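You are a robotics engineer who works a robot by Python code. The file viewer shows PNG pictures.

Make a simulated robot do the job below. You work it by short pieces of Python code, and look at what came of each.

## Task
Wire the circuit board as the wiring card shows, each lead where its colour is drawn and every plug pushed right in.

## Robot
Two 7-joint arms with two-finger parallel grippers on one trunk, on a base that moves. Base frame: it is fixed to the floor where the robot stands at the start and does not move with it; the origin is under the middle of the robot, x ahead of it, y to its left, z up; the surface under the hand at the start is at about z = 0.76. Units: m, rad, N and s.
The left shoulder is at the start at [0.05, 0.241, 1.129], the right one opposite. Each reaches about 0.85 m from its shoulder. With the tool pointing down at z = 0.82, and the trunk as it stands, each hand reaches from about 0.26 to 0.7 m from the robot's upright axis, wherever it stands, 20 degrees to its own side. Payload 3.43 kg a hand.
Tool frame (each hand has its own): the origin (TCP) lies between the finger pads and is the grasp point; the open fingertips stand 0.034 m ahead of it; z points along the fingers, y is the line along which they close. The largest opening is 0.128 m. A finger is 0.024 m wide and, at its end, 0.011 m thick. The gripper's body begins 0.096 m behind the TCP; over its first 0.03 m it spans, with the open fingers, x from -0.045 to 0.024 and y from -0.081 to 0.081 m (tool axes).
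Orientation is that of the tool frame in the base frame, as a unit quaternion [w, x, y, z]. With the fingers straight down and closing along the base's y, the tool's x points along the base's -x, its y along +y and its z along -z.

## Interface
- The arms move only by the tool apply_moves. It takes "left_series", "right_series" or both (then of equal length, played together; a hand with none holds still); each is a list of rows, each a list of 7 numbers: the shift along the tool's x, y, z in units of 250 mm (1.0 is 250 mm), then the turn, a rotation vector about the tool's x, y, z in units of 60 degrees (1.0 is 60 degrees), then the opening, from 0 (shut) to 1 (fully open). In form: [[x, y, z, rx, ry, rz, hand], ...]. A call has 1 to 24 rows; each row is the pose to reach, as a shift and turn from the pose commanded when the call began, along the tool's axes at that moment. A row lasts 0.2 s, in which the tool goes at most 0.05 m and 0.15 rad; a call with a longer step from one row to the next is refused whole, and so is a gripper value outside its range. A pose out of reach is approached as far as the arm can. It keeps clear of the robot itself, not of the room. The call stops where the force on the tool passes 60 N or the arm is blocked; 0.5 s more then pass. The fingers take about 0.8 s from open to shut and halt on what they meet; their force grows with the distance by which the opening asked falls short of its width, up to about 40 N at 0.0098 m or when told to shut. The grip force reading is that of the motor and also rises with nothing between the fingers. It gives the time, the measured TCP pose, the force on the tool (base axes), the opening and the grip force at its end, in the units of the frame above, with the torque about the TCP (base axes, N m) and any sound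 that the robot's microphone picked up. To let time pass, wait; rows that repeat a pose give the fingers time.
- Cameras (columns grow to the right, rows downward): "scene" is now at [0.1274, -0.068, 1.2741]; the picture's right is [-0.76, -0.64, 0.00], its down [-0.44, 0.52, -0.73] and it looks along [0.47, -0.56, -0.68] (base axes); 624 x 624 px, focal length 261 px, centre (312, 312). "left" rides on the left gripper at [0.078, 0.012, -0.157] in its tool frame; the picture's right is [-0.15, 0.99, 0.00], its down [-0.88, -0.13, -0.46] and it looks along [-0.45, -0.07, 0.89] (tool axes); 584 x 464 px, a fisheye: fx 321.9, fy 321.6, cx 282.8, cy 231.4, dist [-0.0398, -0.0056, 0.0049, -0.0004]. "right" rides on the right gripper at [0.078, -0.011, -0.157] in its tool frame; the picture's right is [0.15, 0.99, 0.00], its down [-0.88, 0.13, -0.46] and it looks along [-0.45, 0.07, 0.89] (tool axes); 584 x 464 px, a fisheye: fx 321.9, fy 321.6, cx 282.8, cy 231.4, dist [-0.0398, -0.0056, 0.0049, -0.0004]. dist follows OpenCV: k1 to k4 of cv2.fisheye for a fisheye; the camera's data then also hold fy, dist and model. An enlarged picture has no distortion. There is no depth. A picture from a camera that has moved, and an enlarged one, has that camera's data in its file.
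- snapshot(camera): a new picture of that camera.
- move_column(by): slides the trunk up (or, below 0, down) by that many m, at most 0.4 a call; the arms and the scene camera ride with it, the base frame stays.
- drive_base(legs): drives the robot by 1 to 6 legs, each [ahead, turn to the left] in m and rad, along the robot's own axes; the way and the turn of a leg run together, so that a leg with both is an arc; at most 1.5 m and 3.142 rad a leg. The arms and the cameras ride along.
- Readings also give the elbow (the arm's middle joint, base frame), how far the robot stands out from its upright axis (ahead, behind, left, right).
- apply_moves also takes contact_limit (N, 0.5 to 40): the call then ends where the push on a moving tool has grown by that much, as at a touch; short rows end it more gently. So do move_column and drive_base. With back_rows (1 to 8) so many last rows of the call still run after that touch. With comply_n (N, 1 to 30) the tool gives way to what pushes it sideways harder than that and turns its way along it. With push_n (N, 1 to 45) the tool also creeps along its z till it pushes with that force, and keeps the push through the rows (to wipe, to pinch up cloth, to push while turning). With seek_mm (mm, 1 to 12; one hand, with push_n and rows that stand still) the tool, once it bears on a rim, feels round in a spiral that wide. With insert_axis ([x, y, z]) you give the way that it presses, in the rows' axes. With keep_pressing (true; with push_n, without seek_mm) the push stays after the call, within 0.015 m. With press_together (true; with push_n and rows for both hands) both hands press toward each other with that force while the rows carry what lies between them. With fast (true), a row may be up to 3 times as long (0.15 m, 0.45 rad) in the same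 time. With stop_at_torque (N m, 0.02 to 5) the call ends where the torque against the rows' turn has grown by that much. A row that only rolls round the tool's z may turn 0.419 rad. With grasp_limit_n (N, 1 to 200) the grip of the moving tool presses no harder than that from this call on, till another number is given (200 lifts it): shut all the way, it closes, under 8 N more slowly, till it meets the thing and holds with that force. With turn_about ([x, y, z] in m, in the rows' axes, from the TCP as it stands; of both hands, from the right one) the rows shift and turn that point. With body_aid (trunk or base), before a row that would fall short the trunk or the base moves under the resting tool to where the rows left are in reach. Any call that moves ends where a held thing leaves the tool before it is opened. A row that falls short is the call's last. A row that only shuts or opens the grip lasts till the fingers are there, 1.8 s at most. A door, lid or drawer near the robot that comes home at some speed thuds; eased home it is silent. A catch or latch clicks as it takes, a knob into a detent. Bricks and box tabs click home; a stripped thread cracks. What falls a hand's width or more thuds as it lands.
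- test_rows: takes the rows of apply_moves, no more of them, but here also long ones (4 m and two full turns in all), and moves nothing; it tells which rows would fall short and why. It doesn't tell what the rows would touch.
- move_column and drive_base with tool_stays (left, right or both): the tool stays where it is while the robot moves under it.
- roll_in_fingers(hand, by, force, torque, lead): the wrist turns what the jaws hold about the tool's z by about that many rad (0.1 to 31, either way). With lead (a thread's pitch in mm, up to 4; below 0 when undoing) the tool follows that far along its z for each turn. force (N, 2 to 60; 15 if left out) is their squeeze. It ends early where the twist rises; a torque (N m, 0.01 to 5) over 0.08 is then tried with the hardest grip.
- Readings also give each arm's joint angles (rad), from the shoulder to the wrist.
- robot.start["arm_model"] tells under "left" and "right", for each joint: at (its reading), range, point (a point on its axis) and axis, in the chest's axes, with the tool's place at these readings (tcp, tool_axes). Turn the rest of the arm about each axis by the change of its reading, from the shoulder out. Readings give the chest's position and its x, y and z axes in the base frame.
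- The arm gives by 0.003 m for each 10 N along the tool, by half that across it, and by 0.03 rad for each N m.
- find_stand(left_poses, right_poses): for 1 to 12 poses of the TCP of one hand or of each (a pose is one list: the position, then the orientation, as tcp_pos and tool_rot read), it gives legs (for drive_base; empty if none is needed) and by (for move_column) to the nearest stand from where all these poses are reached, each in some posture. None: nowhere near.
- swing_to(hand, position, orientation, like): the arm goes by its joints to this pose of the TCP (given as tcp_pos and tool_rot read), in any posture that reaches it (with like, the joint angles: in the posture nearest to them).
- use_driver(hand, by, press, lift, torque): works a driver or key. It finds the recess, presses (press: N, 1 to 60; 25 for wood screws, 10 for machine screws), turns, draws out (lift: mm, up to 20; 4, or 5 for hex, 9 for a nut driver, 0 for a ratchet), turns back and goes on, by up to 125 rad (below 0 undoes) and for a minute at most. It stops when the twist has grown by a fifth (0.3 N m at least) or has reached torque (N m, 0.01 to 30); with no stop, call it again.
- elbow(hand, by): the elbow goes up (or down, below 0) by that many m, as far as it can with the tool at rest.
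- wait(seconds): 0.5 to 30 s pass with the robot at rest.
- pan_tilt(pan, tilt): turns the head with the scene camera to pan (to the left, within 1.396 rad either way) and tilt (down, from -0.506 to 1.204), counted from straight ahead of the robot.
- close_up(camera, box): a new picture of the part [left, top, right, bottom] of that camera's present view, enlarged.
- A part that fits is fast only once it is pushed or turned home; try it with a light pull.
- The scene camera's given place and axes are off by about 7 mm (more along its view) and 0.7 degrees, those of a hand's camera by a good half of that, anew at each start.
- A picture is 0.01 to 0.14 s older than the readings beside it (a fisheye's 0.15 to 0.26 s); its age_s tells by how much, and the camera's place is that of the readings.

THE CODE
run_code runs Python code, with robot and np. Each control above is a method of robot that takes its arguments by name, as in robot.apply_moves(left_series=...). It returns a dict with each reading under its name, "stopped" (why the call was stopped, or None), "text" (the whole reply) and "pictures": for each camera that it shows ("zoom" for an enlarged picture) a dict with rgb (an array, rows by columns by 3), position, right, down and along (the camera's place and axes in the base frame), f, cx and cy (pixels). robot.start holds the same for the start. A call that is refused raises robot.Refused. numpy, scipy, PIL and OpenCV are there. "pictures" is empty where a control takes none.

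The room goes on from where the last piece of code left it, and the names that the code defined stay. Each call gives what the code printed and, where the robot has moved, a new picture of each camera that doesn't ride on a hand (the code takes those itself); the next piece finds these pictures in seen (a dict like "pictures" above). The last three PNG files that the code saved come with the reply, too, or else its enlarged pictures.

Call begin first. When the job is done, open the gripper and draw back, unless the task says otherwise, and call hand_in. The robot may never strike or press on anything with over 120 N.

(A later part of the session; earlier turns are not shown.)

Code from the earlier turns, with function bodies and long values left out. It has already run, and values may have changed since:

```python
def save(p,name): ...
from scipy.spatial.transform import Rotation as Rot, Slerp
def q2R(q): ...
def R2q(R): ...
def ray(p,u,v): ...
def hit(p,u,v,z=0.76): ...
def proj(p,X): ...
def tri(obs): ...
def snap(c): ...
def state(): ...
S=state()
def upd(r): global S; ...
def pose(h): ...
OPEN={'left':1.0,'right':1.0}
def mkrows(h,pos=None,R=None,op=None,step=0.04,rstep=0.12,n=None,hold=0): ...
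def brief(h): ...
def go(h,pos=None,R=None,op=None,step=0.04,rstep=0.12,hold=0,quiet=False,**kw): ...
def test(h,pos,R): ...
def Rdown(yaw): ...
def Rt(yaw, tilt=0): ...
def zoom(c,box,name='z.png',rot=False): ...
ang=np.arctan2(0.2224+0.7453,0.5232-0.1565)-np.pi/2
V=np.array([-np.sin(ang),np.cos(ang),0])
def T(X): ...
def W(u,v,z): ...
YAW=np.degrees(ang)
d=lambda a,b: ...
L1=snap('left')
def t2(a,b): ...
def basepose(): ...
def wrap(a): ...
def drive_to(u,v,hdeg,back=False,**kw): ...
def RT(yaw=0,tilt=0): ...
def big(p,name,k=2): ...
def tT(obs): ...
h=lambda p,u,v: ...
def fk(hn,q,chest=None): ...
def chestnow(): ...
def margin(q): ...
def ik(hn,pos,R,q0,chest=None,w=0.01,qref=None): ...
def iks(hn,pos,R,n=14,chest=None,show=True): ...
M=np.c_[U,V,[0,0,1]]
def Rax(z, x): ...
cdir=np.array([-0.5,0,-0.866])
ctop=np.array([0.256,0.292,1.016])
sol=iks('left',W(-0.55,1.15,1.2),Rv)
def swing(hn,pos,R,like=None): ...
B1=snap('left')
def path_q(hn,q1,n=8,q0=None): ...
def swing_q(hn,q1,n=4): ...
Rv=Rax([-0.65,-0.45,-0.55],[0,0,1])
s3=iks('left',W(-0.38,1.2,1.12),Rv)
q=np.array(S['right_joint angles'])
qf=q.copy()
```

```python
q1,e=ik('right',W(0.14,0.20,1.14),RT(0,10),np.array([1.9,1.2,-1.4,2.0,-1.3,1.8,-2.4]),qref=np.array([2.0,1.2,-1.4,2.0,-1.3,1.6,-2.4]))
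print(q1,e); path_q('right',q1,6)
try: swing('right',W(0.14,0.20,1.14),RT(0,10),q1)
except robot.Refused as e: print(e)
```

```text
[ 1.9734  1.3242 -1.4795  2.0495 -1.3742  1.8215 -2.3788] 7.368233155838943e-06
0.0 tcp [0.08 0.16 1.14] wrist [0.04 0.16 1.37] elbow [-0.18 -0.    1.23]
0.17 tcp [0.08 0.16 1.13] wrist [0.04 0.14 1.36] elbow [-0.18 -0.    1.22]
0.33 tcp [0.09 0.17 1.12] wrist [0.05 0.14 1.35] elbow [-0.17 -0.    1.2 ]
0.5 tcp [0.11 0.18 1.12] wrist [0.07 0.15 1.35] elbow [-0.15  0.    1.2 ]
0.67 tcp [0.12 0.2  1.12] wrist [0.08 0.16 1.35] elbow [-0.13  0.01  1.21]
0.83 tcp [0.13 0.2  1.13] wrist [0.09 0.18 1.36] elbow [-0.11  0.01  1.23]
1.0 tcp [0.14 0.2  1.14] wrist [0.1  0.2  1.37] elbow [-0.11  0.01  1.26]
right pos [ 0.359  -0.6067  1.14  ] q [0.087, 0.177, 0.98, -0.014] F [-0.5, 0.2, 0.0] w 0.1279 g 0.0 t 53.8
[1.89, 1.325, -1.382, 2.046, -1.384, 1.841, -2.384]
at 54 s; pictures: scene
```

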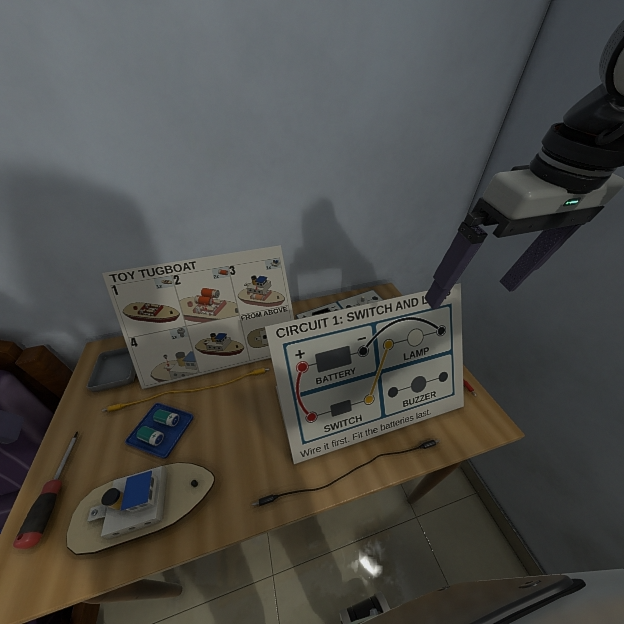

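```python
upd(robot.drive_base(legs=[[0.04,0]])); print(T(basepose()[0]),np.degrees(basepose()[1]-ang))
a_=np.radians(22)
Rc=Rax(cdir*np.cos(a_)+np.array([0,1,0])*np.sin(a_),[0,1,0])
pre=W(*(ctop-0.065*cdir))
q1,e=ik('right',pre,Rc,np.array([1.65,0.62,-1.85,0.84,-0.81,1.82,-1.21])); print(q1,e); path_q('right',q1,5)
test('right',pre,Rc)
```

```text
[-0.2092  0.5532  0.    ] 0.642871219974441
[ 1.8027  0.6188 -1.9214  0.8975 -0.7624  1.8947 -1.1416] 6.227603934157152e-05
0.0 tcp [0.18 0.2  1.14] wrist [0.14 0.2  1.37] elbow [-0.06  0.02  1.25]
0.2 tcp [0.2  0.22 1.12] wrist [0.21 0.2  1.36] elbow [-0.02  0.03  1.26]
0.4 tcp [0.22 0.24 1.11] wrist [0.27 0.2  1.33] elbow [0.01 0.05 1.26]
0.6 tcp [0.24 0.26 1.09] wrist [0.32 0.2  1.3 ] elbow [0.05 0.08 1.27]
0.8 tcp [0.26 0.27 1.08] wrist [0.36 0.2  1.28] elbow [0.08 0.11 1.27]
1.0 tcp [0.29 0.29 1.07] wrist [0.4  0.2  1.26] elbow [0.1  0.15 1.27]
every row is in reach
at 55 s; pictures: scene
```

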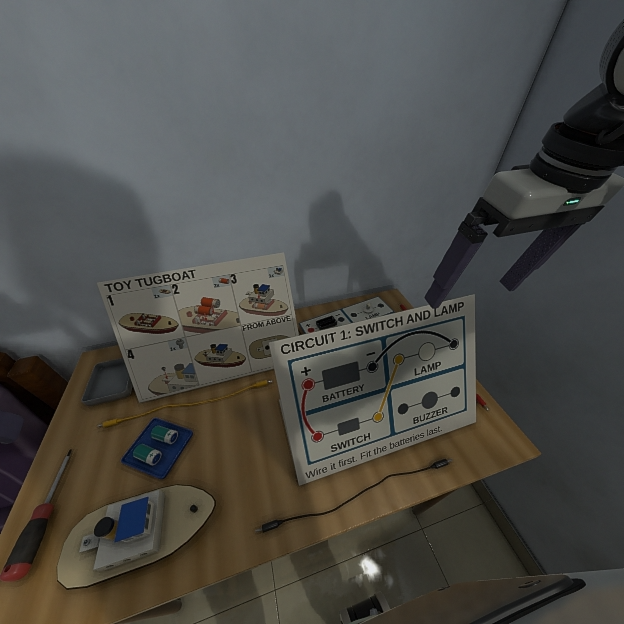

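```python
go('right',pre,Rc,op=0.45)
C1=snap('right');big(C1,'c1.png')
print(S['right_joint angles'])
for n,X_ in dict(TL=(0.256,0.51,1.016),TR=(0.256,0.075,1.016),mid=ctop,BL=(0.105,0.51,0.762),BR=(0.105,0.075,0.762)).items(): print(n,2*proj(C1,W(*X_)))
```

```text
right pos [ 0.53   -0.5745  1.0739] q [-0.316, 0.809, 0.496, 0.007] F [-0.9, 1.0, -0.3] w 0.0579 g 0.0 t 58.6
[1.752, 0.63, -1.81, 0.892, -0.836, 1.929, -1.112]
TL [625.7026 -29.1831]
TR [503.0082 887.8089]
mid [561.1383 442.2925]
BL [575.5446 175.0197]
BR [510.6758 664.1262]
at 59 s; pictures: scene, c1.png
```

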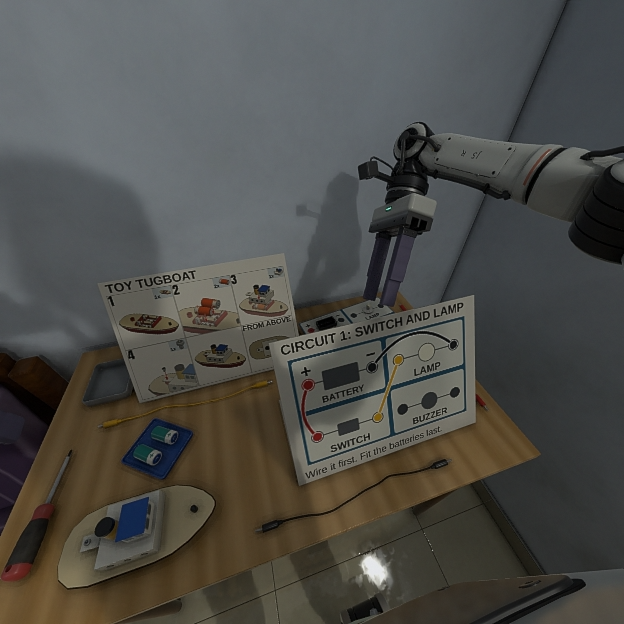

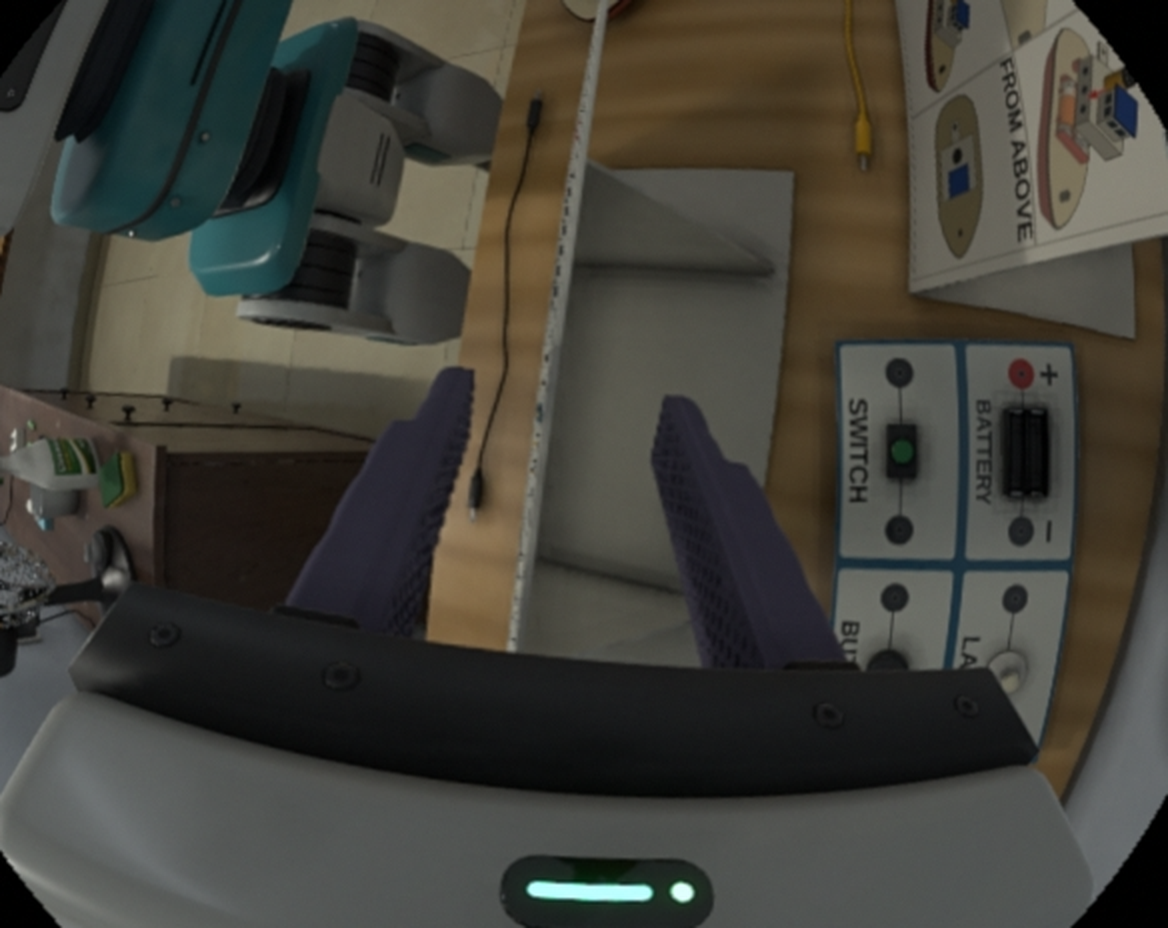

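```python
yv=Rc[:,1]
gp=W(*(ctop+0.006*cdir))-0.006*yv
go('right',pre-0.006*yv,Rc,op=0.35)
go('right',gp,Rc,contact_limit=4)
go('right',gp,Rc,op=0.14,hold=2)
C2=snap('right');big(C2,'c1.png')
Z=zoom('right',[220,150,340,270])
```

```text
right pos [ 0.5272 -0.5706  1.0757] q [-0.311, 0.808, 0.5, 0.007] F [-0.1, -0.5, -0.5] w 0.0449 g 0.0 t 59.3
right pos [ 0.4909 -0.5619  1.0119] q [-0.314, 0.808, 0.499, 0.009] F [-0.4, -0.2, 0.5] w 0.0449 g 0.0 t 62.6
right pos [ 0.4916 -0.5595  1.0152] q [-0.314, 0.808, 0.499, 0.009] F [0.1, -0.4, -0.3] w 0.0183 g 0.1 t 63.2
at 63 s; pictures: scene, c1.png, z.png
```

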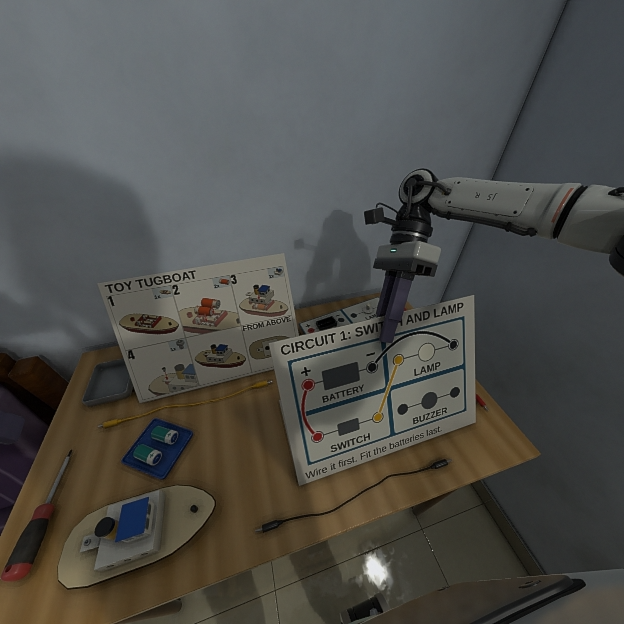

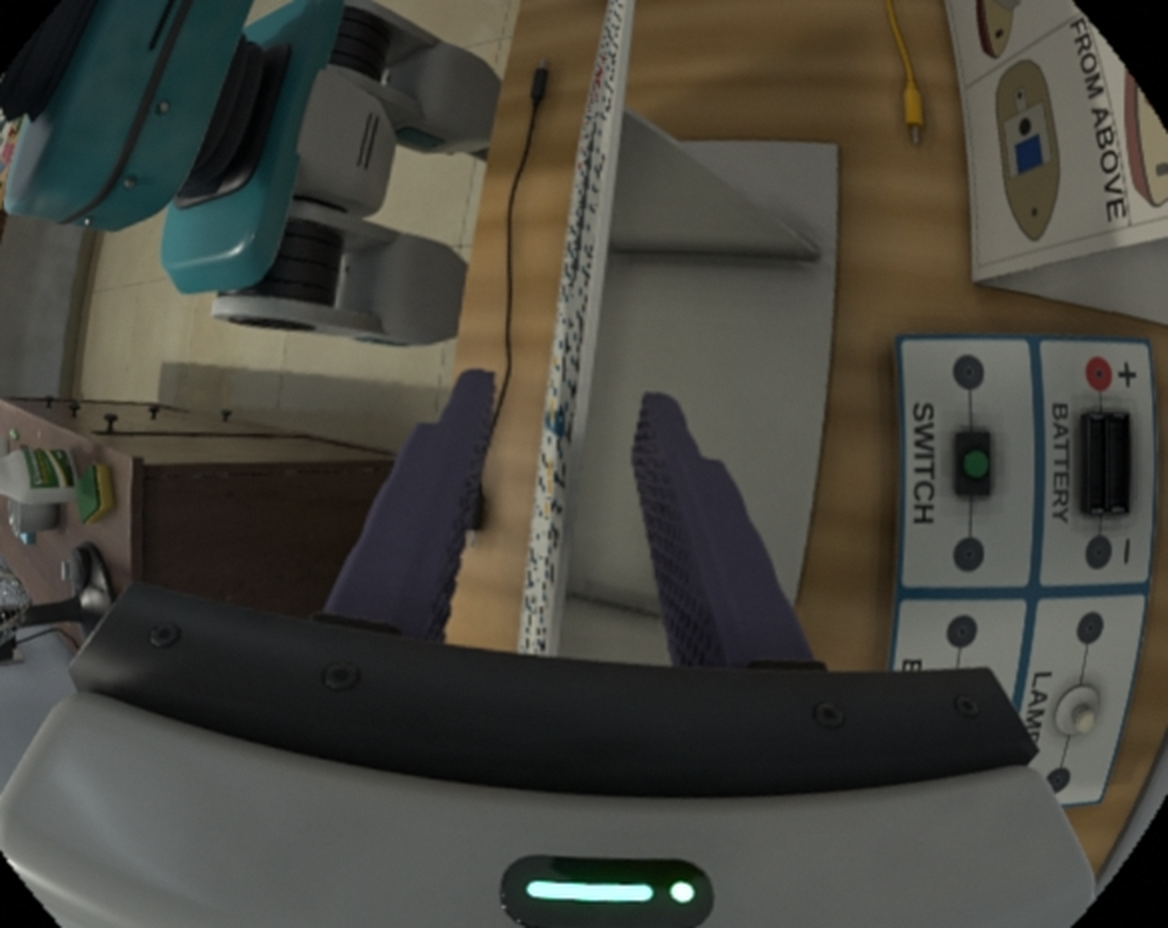

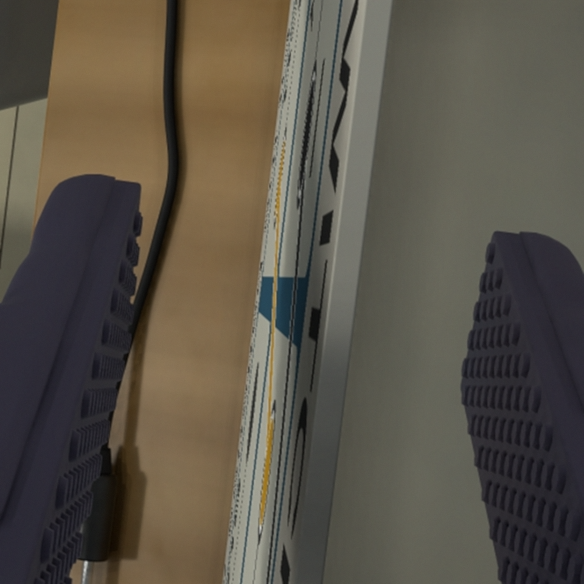

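```python
def rest(t=0.5): return upd(robot.wait(seconds=t))
rest(); brief('right'); print(gp)
Z=zoom('right',[220,150,340,270])
```

```text
right pos [ 0.4916 -0.5595  1.0152] q [-0.314, 0.808, 0.499, 0.009] F [-0.6, -1.1, -1.0] w 0.0183 g 0.0 t 63.7
[ 0.4922 -0.5598  1.0138]
at 64 s; pictures: scene, z.png
```

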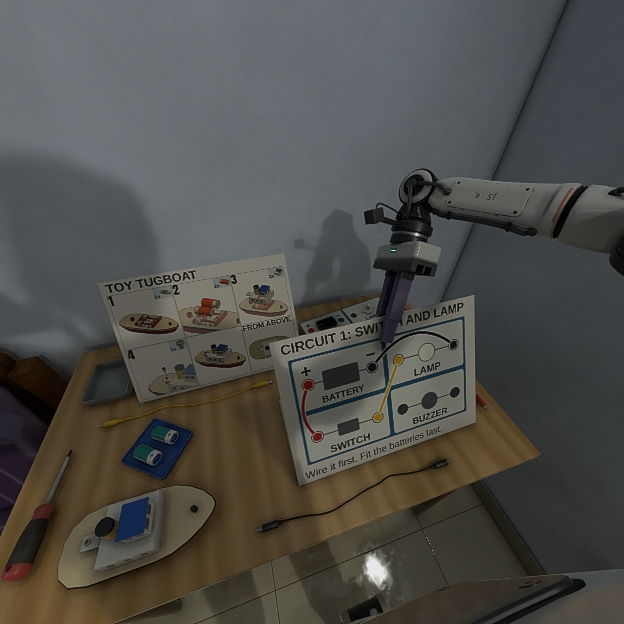

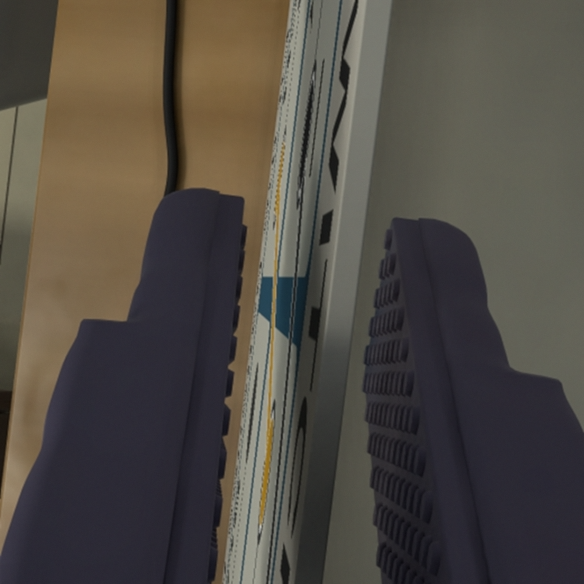

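```python
def grip(hn,op,n=3,**kw):
    OPEN[hn]=op
    r=upd(robot.apply_moves(**{hn+'_series':[[0,0,0,0,0,0,float(op)]]*n},**kw)); rest(); brief(hn); return r
rest(1.0); f0=np.array(S['right_mean force']); print(f0)
grip('right',0.0)
rest(1.0); print(S['right_mean force'],S['right_moment'])
CARD_GRASP=pose('right'); CARD_BASE=basepose(); CARD_Q=S['right_joint angles']
go('right',pose('right')[0]+[0,0,0.015],step=0.003,contact_limit=8)
rest(1.0); print(S['right_mean force'],S['right_moment']); print(S['text'][-300:])
C3=snap('right');big(C3,'c1.png')
```

```text
[-0.17 -0.21  0.07]
right pos [ 0.4915 -0.5595  1.0147] q [-0.317, 0.807, 0.499, 0.01] F [-0.4, -0.9, -0.4] w 0.0028 g 39.9 t 66.4
[0.09, -0.05, 0.18] [0.1, -0.04, 0.06]
right pos [ 0.4913 -0.5598  1.0286] q [-0.314, 0.808, 0.498, 0.01] F [0.2, 0.8, -2.7] w 0.0028 g 40.1 t 68.8
[-0.15, -0.03, -2.76] [-0.04, -0.14, -0.01]
49]
trunk travel left (down, up): [-0.388, 0.013]
robot x, y, heading: [0.1576, -0.1536, -0.351]
stands out: [0.616, 0.28, 0.593, 0.514]
chest position: [0.1562, -0.1542, 1.2176]
chest axes: [[0.9387, -0.3446, -0.0002], [0.3446, 0.9387, 0.0001], [0.0001, -0.0002, 1.0]]
head pan, tilt: [-0.298, 0.75]
at 70 s; pictures: scene, c1.png
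```

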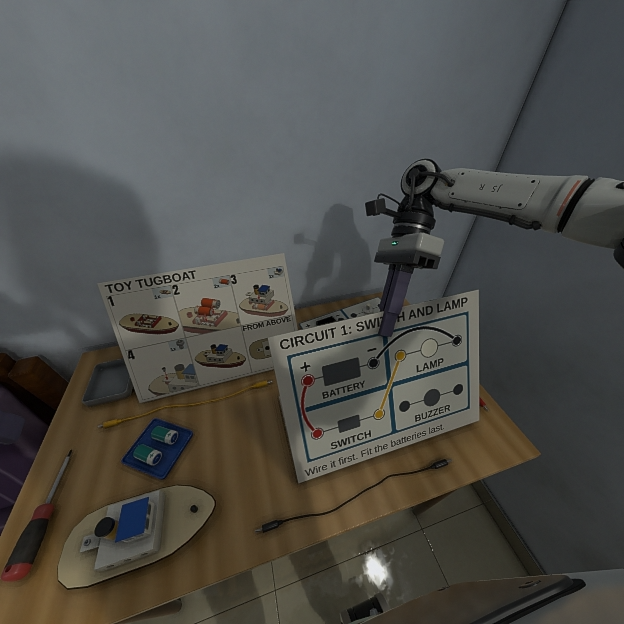

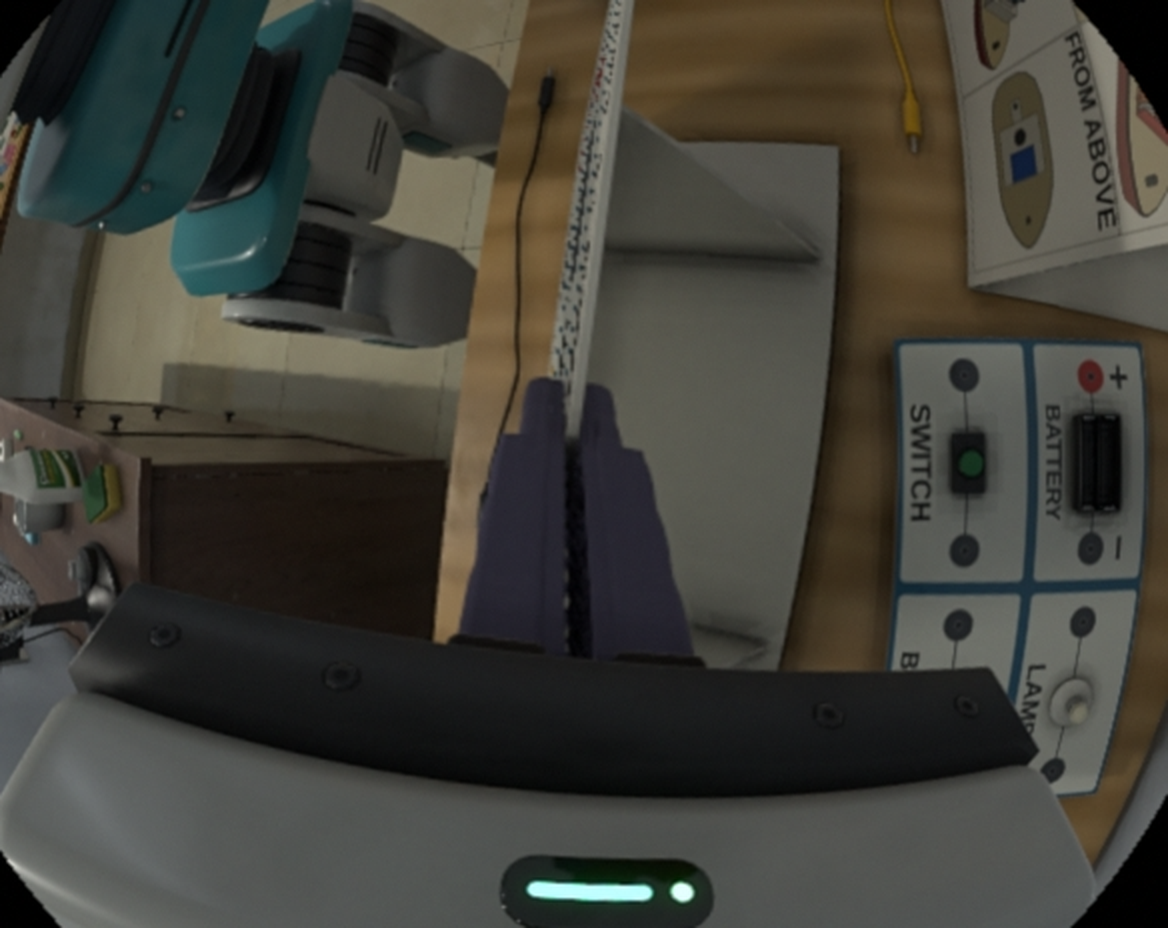

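```python
p,R=pose('right')
print(T(CARD_GRASP[0]))
go('right',p+[0,0,0.04],step=0.01)
Rcar=Rot.from_rotvec(V*np.radians(-12)).as_matrix()@CARD_GRASP[1]
print(M.T@Rcar[:,2])
tgt=W(0.23,0.33,1.16)
test('right',tgt,Rcar)
go('right',tgt,Rcar,step=0.015,rstep=0.04)
rest(1.0); print(S['right_mean force'],S['right_moment'],S['right_joint angles'])
C3=snap('right');save(C3,'c1.png')
```

```text
[0.2471 0.292  1.0147]
right pos [ 0.492  -0.5594  1.0688] q [-0.313, 0.808, 0.498, 0.009] F [1.0, 0.5, -3.6] w 0.0028 g 40.4 t 71.2
[-0.2889  0.3811 -0.8782]
every row is in reach
right pos [ 0.4894 -0.5178  1.1582] q [-0.24, 0.812, 0.527, 0.069] F [0.3, 0.0, -3.4] w 0.0028 g 39.9 t 73.0
[-0.1, -0.32, -2.79] [-0.03, -0.07, -0.01] [1.967, 0.852, -1.695, 1.433, -0.819, 1.782, -0.806]
at 74 s; pictures: scene, c1.png
```

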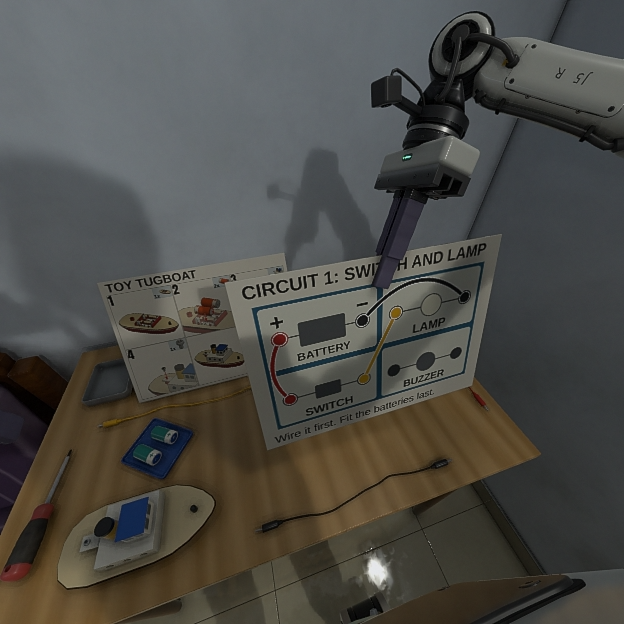

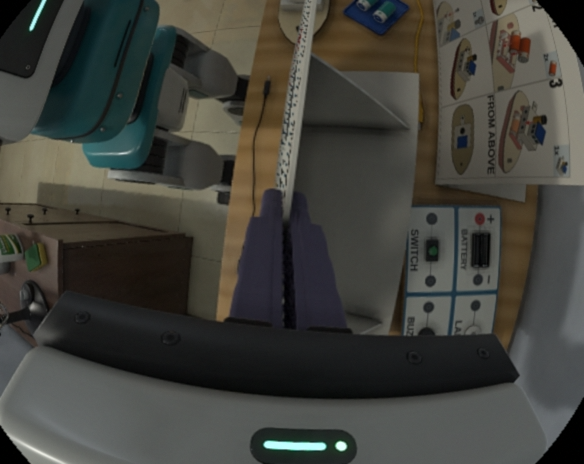

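```python
go('right',W(0.23,0.40,1.16),Rcar,step=0.015)
upd(robot.drive_base(legs=[[-0.10,0],[0,float(np.radians(-36))],[-0.6,0]]))
print(T(basepose()[0]),np.degrees(basepose()[1]-ang)); brief('right')
upd(robot.pan_tilt(pan=-1.2,tilt=0.55))
```

```text
right pos [ 0.5139 -0.4511  1.163 ] q [-0.235, 0.813, 0.528, 0.07] F [0.2, -0.1, -3.7] w 0.0028 g 39.9 t 75.4
[-0.8004  0.8924  0.    ] -34.13566694446653
right pos [-0.156  -0.077   1.1626] q [-0.202, 0.936, 0.254, 0.138] F [0.0, 0.5, -2.9] w 0.0028 g 40.1 t 81.5
at 83 s; pictures: scene
```

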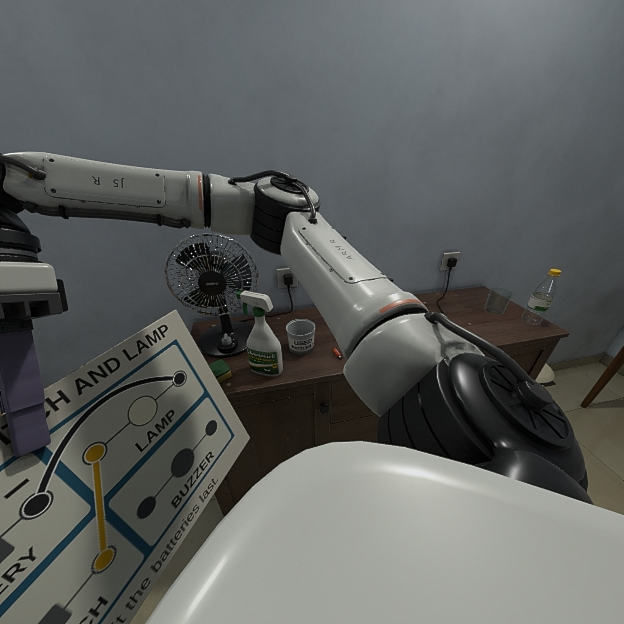

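```python
Q1=seen['scene']
upd(robot.drive_base(legs=[[0,float(np.radians(-100))]]))
print(T(basepose()[0]),np.degrees(basepose()[1]-ang)); brief('right')
upd(robot.pan_tilt(pan=0.2,tilt=0.5))
```

```text
[-0.8008  0.8917  0.    ] -135.83567558018765
right pos [-0.7407  0.3407  1.1628] q [-0.021, 0.79, -0.562, 0.245] F [-0.3, 0.1, -3.8] w 0.0028 g 40.3 t 87.6
at 90 s; pictures: scene
```

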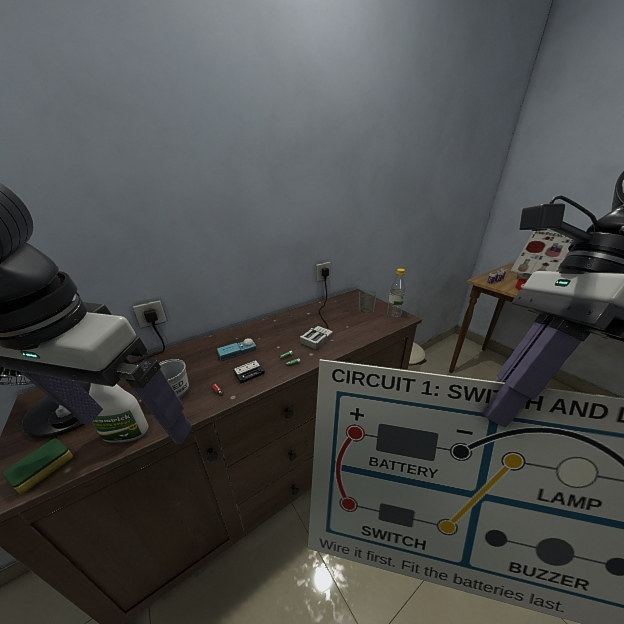

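```python
Q2=seen['scene']
for n,uv in dict(cornerFR=(422,321),cornerBR=(358,290),bottle=(395,317),glass=(366,312),charger_r=(333,336),charger_f=(315,349),bat1=(293,363),box=(250,379),torch=(236,354),redbat=(217,390),cup=(175,392),front=(200,422),cord=(322,312)).items(): print(n,np.round(T(hit(Q2,*uv,0.82)),2))
ims=[]
for i,(pan,tilt) in enumerate([(-0.6,0.3),(-1.39,0.35)]):
    robot.pan_tilt(pan=pan,tilt=tilt); p=snap('scene'); ims.append(p); save(p,f's{i}.png')
upd(robot.pan_tilt(pan=0.2,tilt=0.5))
Z=zoom('scene',[200,250,440,420])
```

```text
cornerFR [-1.83  0.24  0.82]
cornerBR [-1.84 -0.16  0.82]
bottle [-1.77  0.15  0.82]
glass [-1.69  0.04  0.82]
charger_r [-1.45  0.11  0.82]
charger_f [-1.34  0.14  0.82]
bat1 [-1.24  0.16  0.82]
box [-1.09  0.15  0.82]
torch [-1.1   0.01  0.82]
redbat [-0.99  0.14  0.82]
cup [-0.89  0.08  0.82]
front [-0.92  0.23  0.82]
cord [-1.53 -0.07  0.82]
at 95 s; pictures: scene, s0.png, s1.png, z.png
```

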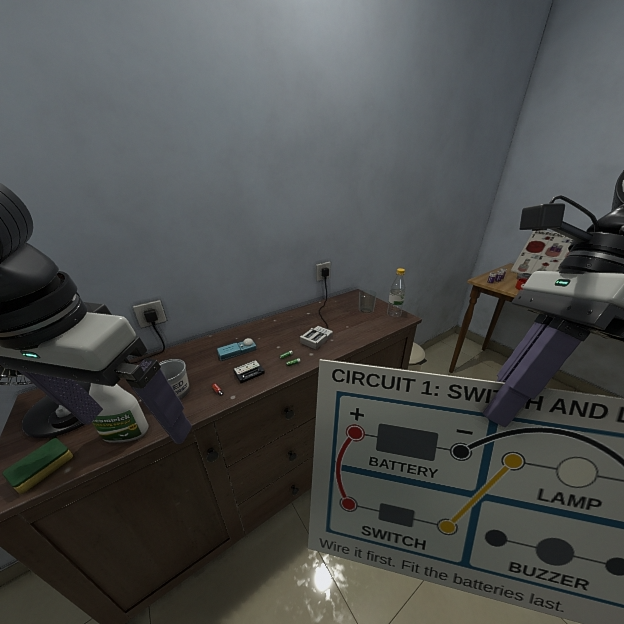

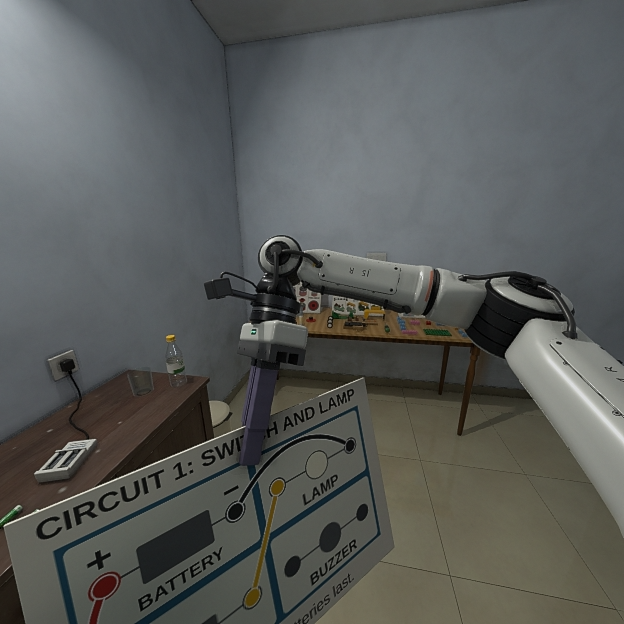

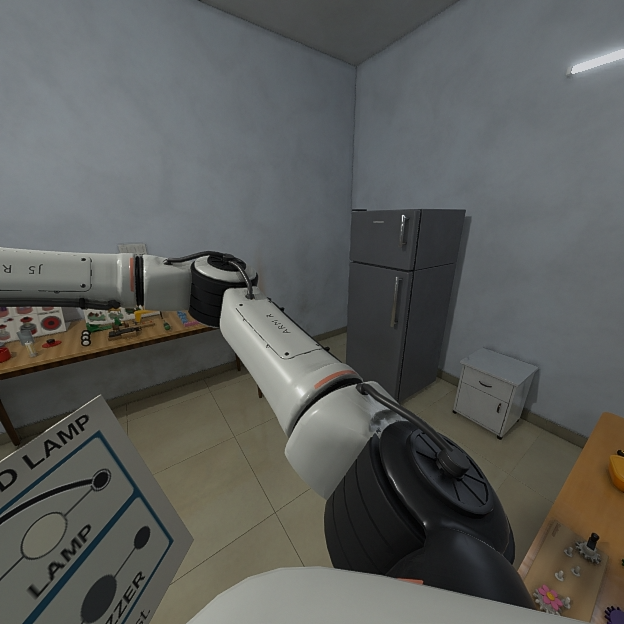

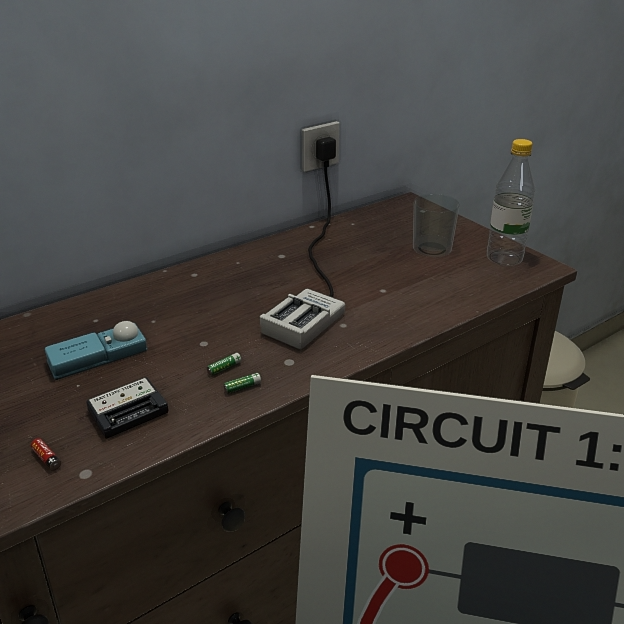

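```python
Q3=ims[1]
for n,uv in dict(cabFL=(454,413),cabFR=(500,439),cabBR=(524,419),fridgeFL=(346,382),fridgeFR=(400,402),fridgeBR=(440,378),wall1=(560,432),wall0=(450,380)).items(): print(n,np.round(T(hit(Q3,*uv,0.0)),2))
for z in [0.45,0.5,0.55]:
    print(z,[np.round(T(hit(Q3,*uv,z))[:2],2) for uv in [(460,361),(516,386),(537,367),(483,348)]])
for n,uv in dict(cofFar=(603,412),cofNear=(519,575)).items(): print(n,np.round(T(hit(Q3,*uv,0.42)),2))
print('far table leg',T(hit(ims[0],460,434,0)))
print(S['stands out'])
```

```text
cabFL [-1.61  2.7   0.  ]
cabFR [-1.3   2.71  0.  ]
cabBR [-1.27  3.06  0.  ]
fridgeFL [-2.37  2.3   0.  ]
fridgeFR [-1.92  2.47  0.  ]
fridgeBR [-1.92  3.05  0.  ]
wall1 [-1.08  3.12  0.  ]
wall0 [-1.85  3.1   0.  ]
0.45 [array([-1.63,  2.67]), array([-1.29,  2.65]), array([-1.29,  3.02]), array([-1.63,  3.01])]
0.5 [array([-1.6 ,  2.58]), array([-1.27,  2.56]), array([-1.27,  2.9 ]), array([-1.59,  2.9 ])]
0.55 [array([-1.56,  2.49]), array([-1.25,  2.47]), array([-1.25,  2.79]), array([-1.55,  2.79])]
cofFar [-0.95  2.82  0.42]
cofNear [-0.95  1.65  0.42]
far table leg [-2.6574  1.6169  0.    ]
[0.56, 0.28, 0.593, 0.499]
at 95 s; pictures: none, as the robot has not moved
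```

```python
for n,uv in dict(g1=(1075,295),g2=(1110,305),g3=(1147,330),ban=(1150,395),c1=(1015,205),c2=(1065,520)).items(): print(n,np.round(T(hit(L1,uv[0]/2,uv[1]/2,0.42)),2))
upd(robot.drive_base(legs=[[0,float(np.radians(-100))]]))
print(T(basepose()[0]),np.degrees(wrap(basepose()[1]-ang))); brief('right')
upd(robot.pan_tilt(pan=-0.9,tilt=0.7))
```

```text
g1 [-0.8   1.55  0.42]
g2 [-0.81  1.65  0.42]
g3 [-0.79  1.75  0.42]
ban [-0.63  1.71  0.42]
c1 [-0.99  1.45  0.42]
c2 [-0.36  1.47  0.42]
[-0.7994  0.8883  0.    ] 122.45369846478746
right pos [-0.2118  0.8308  1.1627] q [-0.176, -0.063, 0.967, -0.171] F [0.8, 0.0, -3.6] w 0.0028 g 40.0 t 99.2
at 101 s; pictures: scene
```

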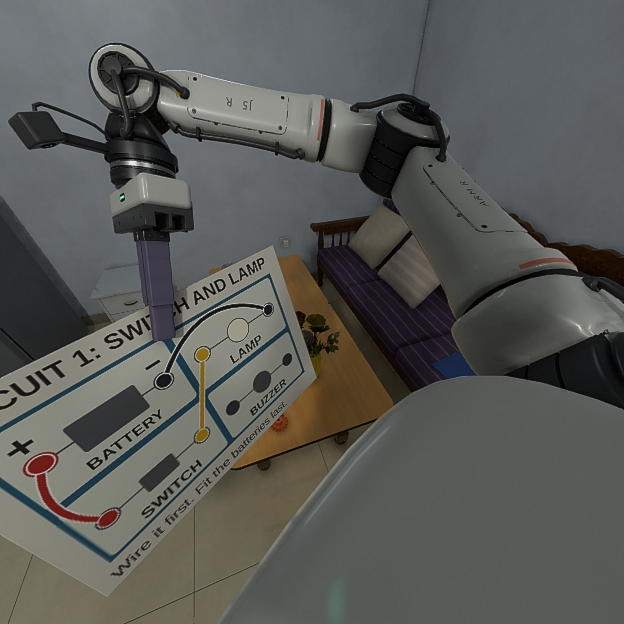

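```python
upd(robot.drive_base(legs=[[0,float(np.radians(-72))]]))
print(T(basepose()[0]),np.degrees(wrap(basepose()[1]-ang))); brief('right')
upd(robot.pan_tilt(pan=0.35,tilt=0.75))
L3=snap('left'); big(L3,'l.png')
```

```text
[-0.8042  0.8903  0.    ] 49.17239646755518
right pos [0.1832 0.4408 1.1638] q [-0.244, 0.527, 0.813, -0.032] F [-0.2, 0.4, -2.5] w 0.0028 g 39.5 t 104.5
at 106 s; pictures: scene, l.png
```

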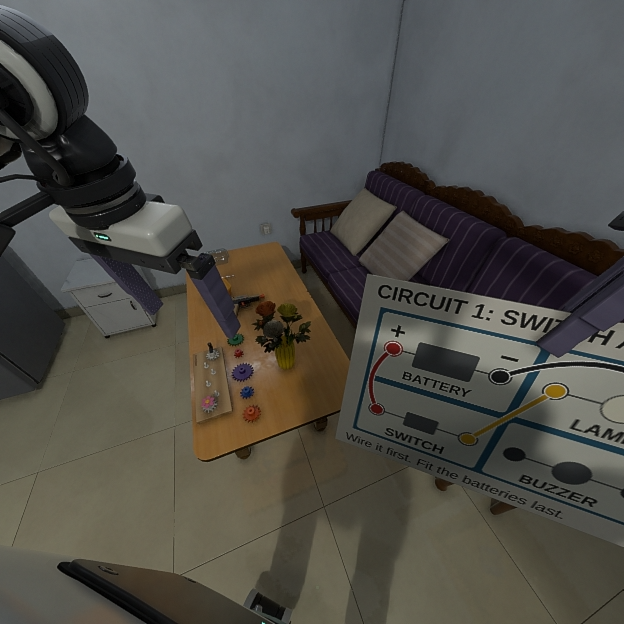

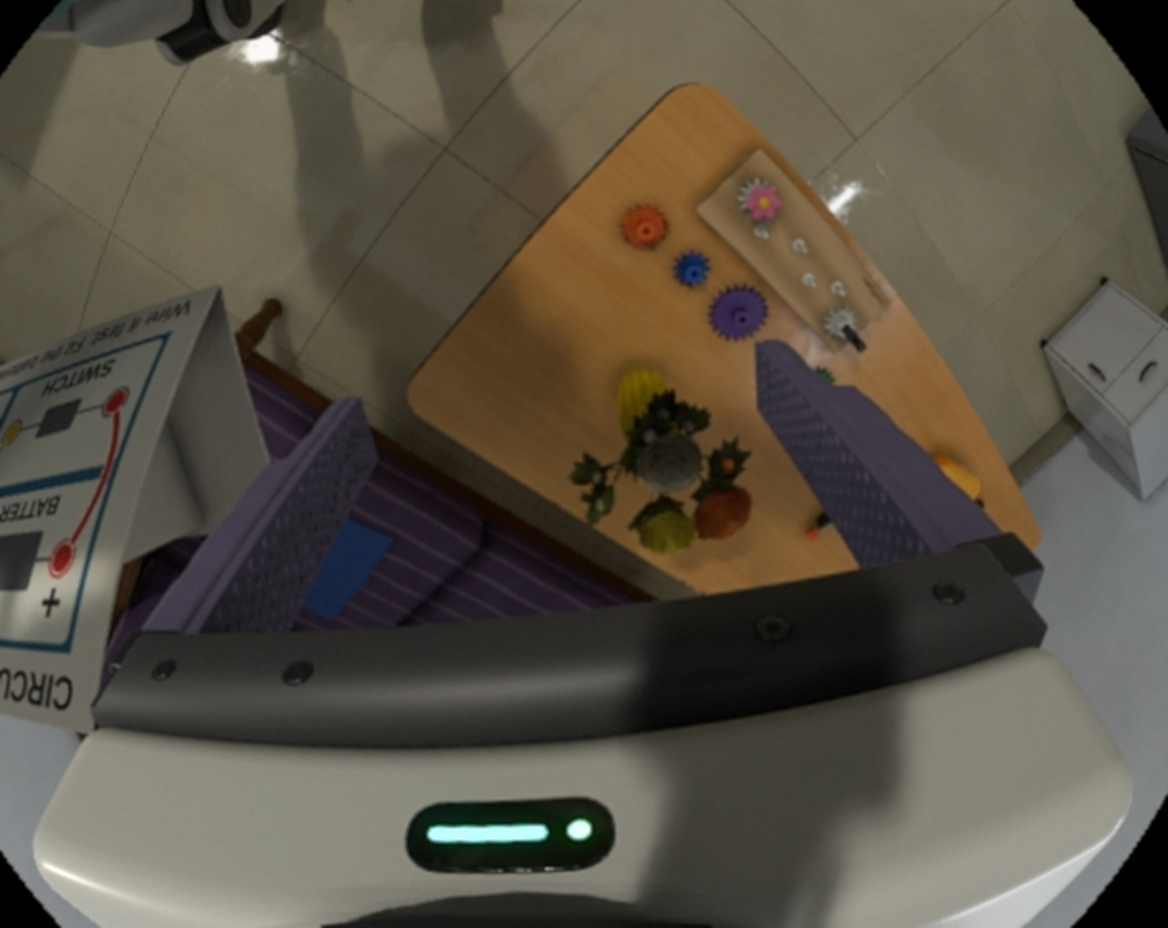

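```python
Q4=seen['scene']
print('corner L',tT([(Q4,201,460),h(L3,693,84)]))
print('orange gear',tT([(Q4,252,412),h(L3,645,229)]))
print('blue gear',tT([(Q4,247,392),h(L3,693,272)]))
print('board c',tT([(Q4,231,411),h(L3,697,210)]))
print('red flower',tT([(Q4,266,309),h(L3,723,513)]))
print('green flower',tT([(Q4,288,311),h(L3,667,527)]))
print('grey flower',tT([(Q4,273,328),h(L3,668,463)]))
print('leaf',tT([(Q4,305,333),h(L3,590,478)]))
for z in [0.42,0.45]:
  print(z)
  for n,uv in dict(cL=(693,80),cR=(405,395),edge=(540,225),edgeR=(600,535),vase=(642,372),gear=(625,240),gear2=(628,213)).items(): print(n,np.round(T(hit(L3,uv[0]/2,uv[1]/2,z)),3))
```

```text
corner L (array([-0.9705,  1.4565,  0.3692]), [[0.2, -0.2], [0.1, -0.3]])
orange gear (array([-0.7677,  1.5441,  0.4094]), [[0.2, -0.3], [0.1, -0.5]])
blue gear (array([-0.7682,  1.6429,  0.4002]), [[0.6, -0.9], [0.1, -1.4]])
board c (array([-0.8398,  1.5758,  0.4132]), [[0.6, -0.7], [0.2, -1.1]])
red flower (array([-0.624 ,  1.7553,  0.7169]), [[0.2, -1.0], [-0.2, -1.6]])
green flower (array([-0.5438,  1.7497,  0.681 ]), [[0.0, -0.2], [0.0, -0.3]])
grey flower (array([-0.6243,  1.6624,  0.7016]), [[0.0, -0.1], [0.0, -0.2]])
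leaf (array([-0.5132,  1.6489,  0.639 ]), [[-0.4, 1.1], [0.1, 1.8]])
0.42
cL [-0.968  1.443  0.42 ]
cR [-0.337  1.438  0.42 ]
edge [-0.679  1.43   0.42 ]
edgeR [-0.309  1.875  0.42 ]
vase [-0.6    1.696  0.42 ]
gear [-0.737  1.532  0.42 ]
gear2 [-0.769  1.508  0.42 ]
0.45
cL [-0.965  1.437  0.45 ]
cR [-0.355  1.432  0.45 ]
edge [-0.685  1.424  0.45 ]
edgeR [-0.328  1.854  0.45 ]
vase [-0.609  1.681  0.45 ]
gear [-0.742  1.523  0.45 ]
gear2 [-0.773  1.5    0.45 ]
at 106 s; pictures: none, as the robot has not moved
```

```python
upd(robot.drive_base(legs=[[0.11,0],[0,float(np.radians(90)-wrap(basepose()[1]-ang))]]))
print(T(basepose()[0]),np.degrees(wrap(basepose()[1]-ang))); brief('right'); print(S['right_joint angles'])
def Rz(d): return Rot.from_euler('z',np.radians(d)).as_matrix()
Rpark=Rz(-90)@CARD_GRASP[1]
iks('right',W(-0.485,1.475,0.66),Rpark)
p,R=pose('right'); print(T(p))
for sg in [1,-1]:
    q=np.array(S['right_joint angles'])
    for a in range(0,181,30):
        q,e=ik('right',p,Rz(sg*a)@R,q,qref=q); print(sg*a,np.round(q,2),round(e,3),np.round(T(fk('right',q)[2][3]),2))
```

```text
[-0.7294  0.9717  0.    ] 89.96699148086978
right pos [0.1222 0.7752 1.1649] q [-0.217, 0.214, 0.946, -0.115] F [1.0, -0.4, -1.6] w 0.0028 g 39.9 t 109.5
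[1.967, 0.731, -1.681, 1.471, -0.796, 1.677, -0.674]
   [ 0.86  0.45 -1.76  1.29  0.31 -1.21 -0.06] m 0.8 elbow [-0.37  1.24  1.03]
   [ 0.65  0.45 -1.41  1.29  0.13 -1.25 -0.26] m 0.76 elbow [-0.37  1.2   0.99]
   [ 0.4   0.36 -0.97  1.29 -0.12 -1.25 -0.53] m 0.76 elbow [-0.39  1.15  0.95]
   [ 0.17  0.09 -0.42  1.29 -0.47 -1.14 -0.91] m 0.49 elbow [-0.47  1.09  0.92]
   [ 0.11 -0.1  -0.16  1.29  2.5   1.04  2.05] m 0.31 elbow [-0.52  1.08  0.91]
   [ 1.18  0.29 -2.35  1.29 -2.51  1.04 -2.85] m 0.15 elbow [-0.41  1.3   1.09]
[-0.5712  1.4092  1.1649]
0 [ 1.97  0.73 -1.68  1.48 -0.79  1.68 -0.67] 0.0 [-0.29  1.25  1.31]
30 [ 1.92  0.55 -1.65  1.27 -0.83  1.93 -1.14] 0.0 [-0.34  1.28  1.31]
60 [ 2.05  0.36 -1.9   1.17 -0.79  2.01 -1.72] 0.0 [-0.39  1.29  1.35]
90 [ 2.14  0.25 -2.02  1.22 -0.85  2.01 -2.22] 0.0 [-0.43  1.28  1.38]
120 [ 2.17  0.24 -1.96  1.38 -1.04  1.98 -2.6 ] 0.0 [-0.43  1.28  1.39]
150 [ 2.21  0.3  -1.89  1.62 -1.21  1.9  -2.96] 0.0 [-0.41  1.27  1.39]
180 [ 2.    0.41 -1.55  2.   -1.49  2.01 -3.  ] 0.565 [-0.38  1.29  1.34]
0 [ 1.97  0.73 -1.68  1.48 -0.79  1.68 -0.67] 0.0 [-0.29  1.25  1.31]
-30 [ 2.06  0.9  -1.73  1.72 -0.87  1.42 -0.14] 0.0 [-0.26  1.21  1.31]
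-60 [ 2.18  0.99 -1.8   1.95 -1.06  1.23  0.5 ] 0.0 [-0.24  1.18  1.32]
-90 [ 2.3   0.96 -1.86  2.12 -1.3   1.2   1.23] 0.0 [-0.25  1.17  1.34]
-120 [ 2.4   0.79 -1.92  2.16 -1.43  1.3   1.93] 0.0 [-0.28  1.18  1.38]
-150 [ 2.45  0.56 -1.99  2.06 -1.37  1.44  2.48] 0.0 [-0.34  1.2   1.42]
-180 [ 2.44  0.35 -2.06  1.86 -1.22  1.58  2.9 ] 0.0 [-0.4   1.22  1.44]
at 110 s; pictures: scene
```

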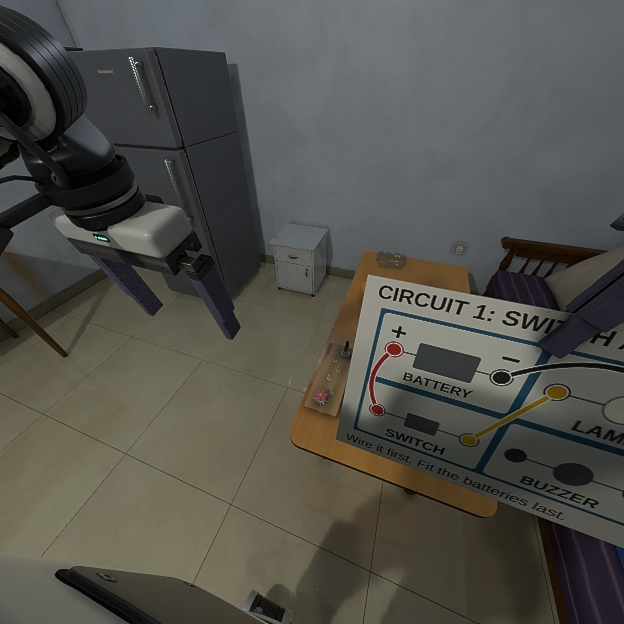

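```python
def chest_at(u,v,hdeg,z): return W(u,v,z), Rz(YAW+hdeg)
for (u,v,hd) in [(-0.73,0.97,90),(-0.82,1.0,65),(-0.85,1.03,55)]:
  for cz in [1.22,1.07,0.97]:
    ch=chest_at(u,v,hd,cz); q=np.array([2.44,0.5,-2.0,1.9,-1.3,1.5,2.5])
    for z in np.linspace(cz-0.06,0.655,8):
        q,e=ik('right',W(-0.485,1.475,z),Rpark,q,chest=ch,qref=q)
    print(u,v,hd,cz,np.round(q,2),round(e,3))
```

```text
-0.73 0.97 90 1.22 [ 0.8   0.44 -1.65  1.24 -2.86  1.2   3.  ] 0.048
-0.73 0.97 90 1.07 [ 1.09  0.65 -1.69  1.75 -2.66  1.5   3.  ] 0.0
-0.73 0.97 90 0.97 [ 1.36  0.71 -1.74  1.94 -2.42  1.62  3.  ] 0.0
-0.82 1.0 65 1.22 [ 1.09  0.03 -2.25  0.91 -2.53  0.81  2.99] 0.0
-0.82 1.0 65 1.07 [ 1.49  0.2  -2.23  1.47 -2.37  1.04  3.  ] 0.0
-0.82 1.0 65 0.97 [ 1.81  0.2  -2.31  1.66 -2.12  1.02  3.  ] 0.0
-0.85 1.03 55 1.22 [ 1.12 -0.12 -2.43  0.82 -2.43  0.68  2.96] 0.0
-0.85 1.03 55 1.07 [ 1.55  0.04 -2.35  1.41 -2.3   0.89  2.98] 0.0
-0.85 1.03 55 0.97 [ 1.8   0.11 -2.28  1.6  -2.12  0.95  2.89] 0.0
at 110 s; pictures: none, as the robot has not moved
```

```python
p,R=pose('right')
go('right',W(-0.42,1.45,1.12),Rz(-90)@R,step=0.02,rstep=0.07)
upd(robot.drive_base(legs=[[0.16,0]]))
print(T(basepose()[0]),np.degrees(wrap(basepose()[1]-ang))); brief('right'); print(S['right_joint angles'],T(pose('right')[0]))
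upd(robot.pan_tilt(pan=-0.25,tilt=0.85))
L4=snap('left'); big(L4,'l.png'); R4=snap('right'); big(R4,'r.png')
test('right',W(-0.35,1.617,0.655),CARD_GRASP[1])
```

```text
right pos [0.2779 0.7614 1.1197] q [-0.235, 0.818, 0.52, 0.071] F [0.4, 0.3, -2.1] w 0.0028 g 40.1 t 114.6
[-0.7289  1.1336  0.    ] 89.50862524476511
right pos [0.3373 0.9129 1.1176] q [-0.234, 0.819, 0.52, 0.069] F [0.1, 1.0, -2.9] w 0.0028 g 40.5 t 115.8
[2.1, 1.293, -1.833, 1.929, -1.346, 1.257, 0.709] [-0.4189  1.6142  1.1176]
every row is in reach
at 117 s; pictures: scene, l.png, r.png
```

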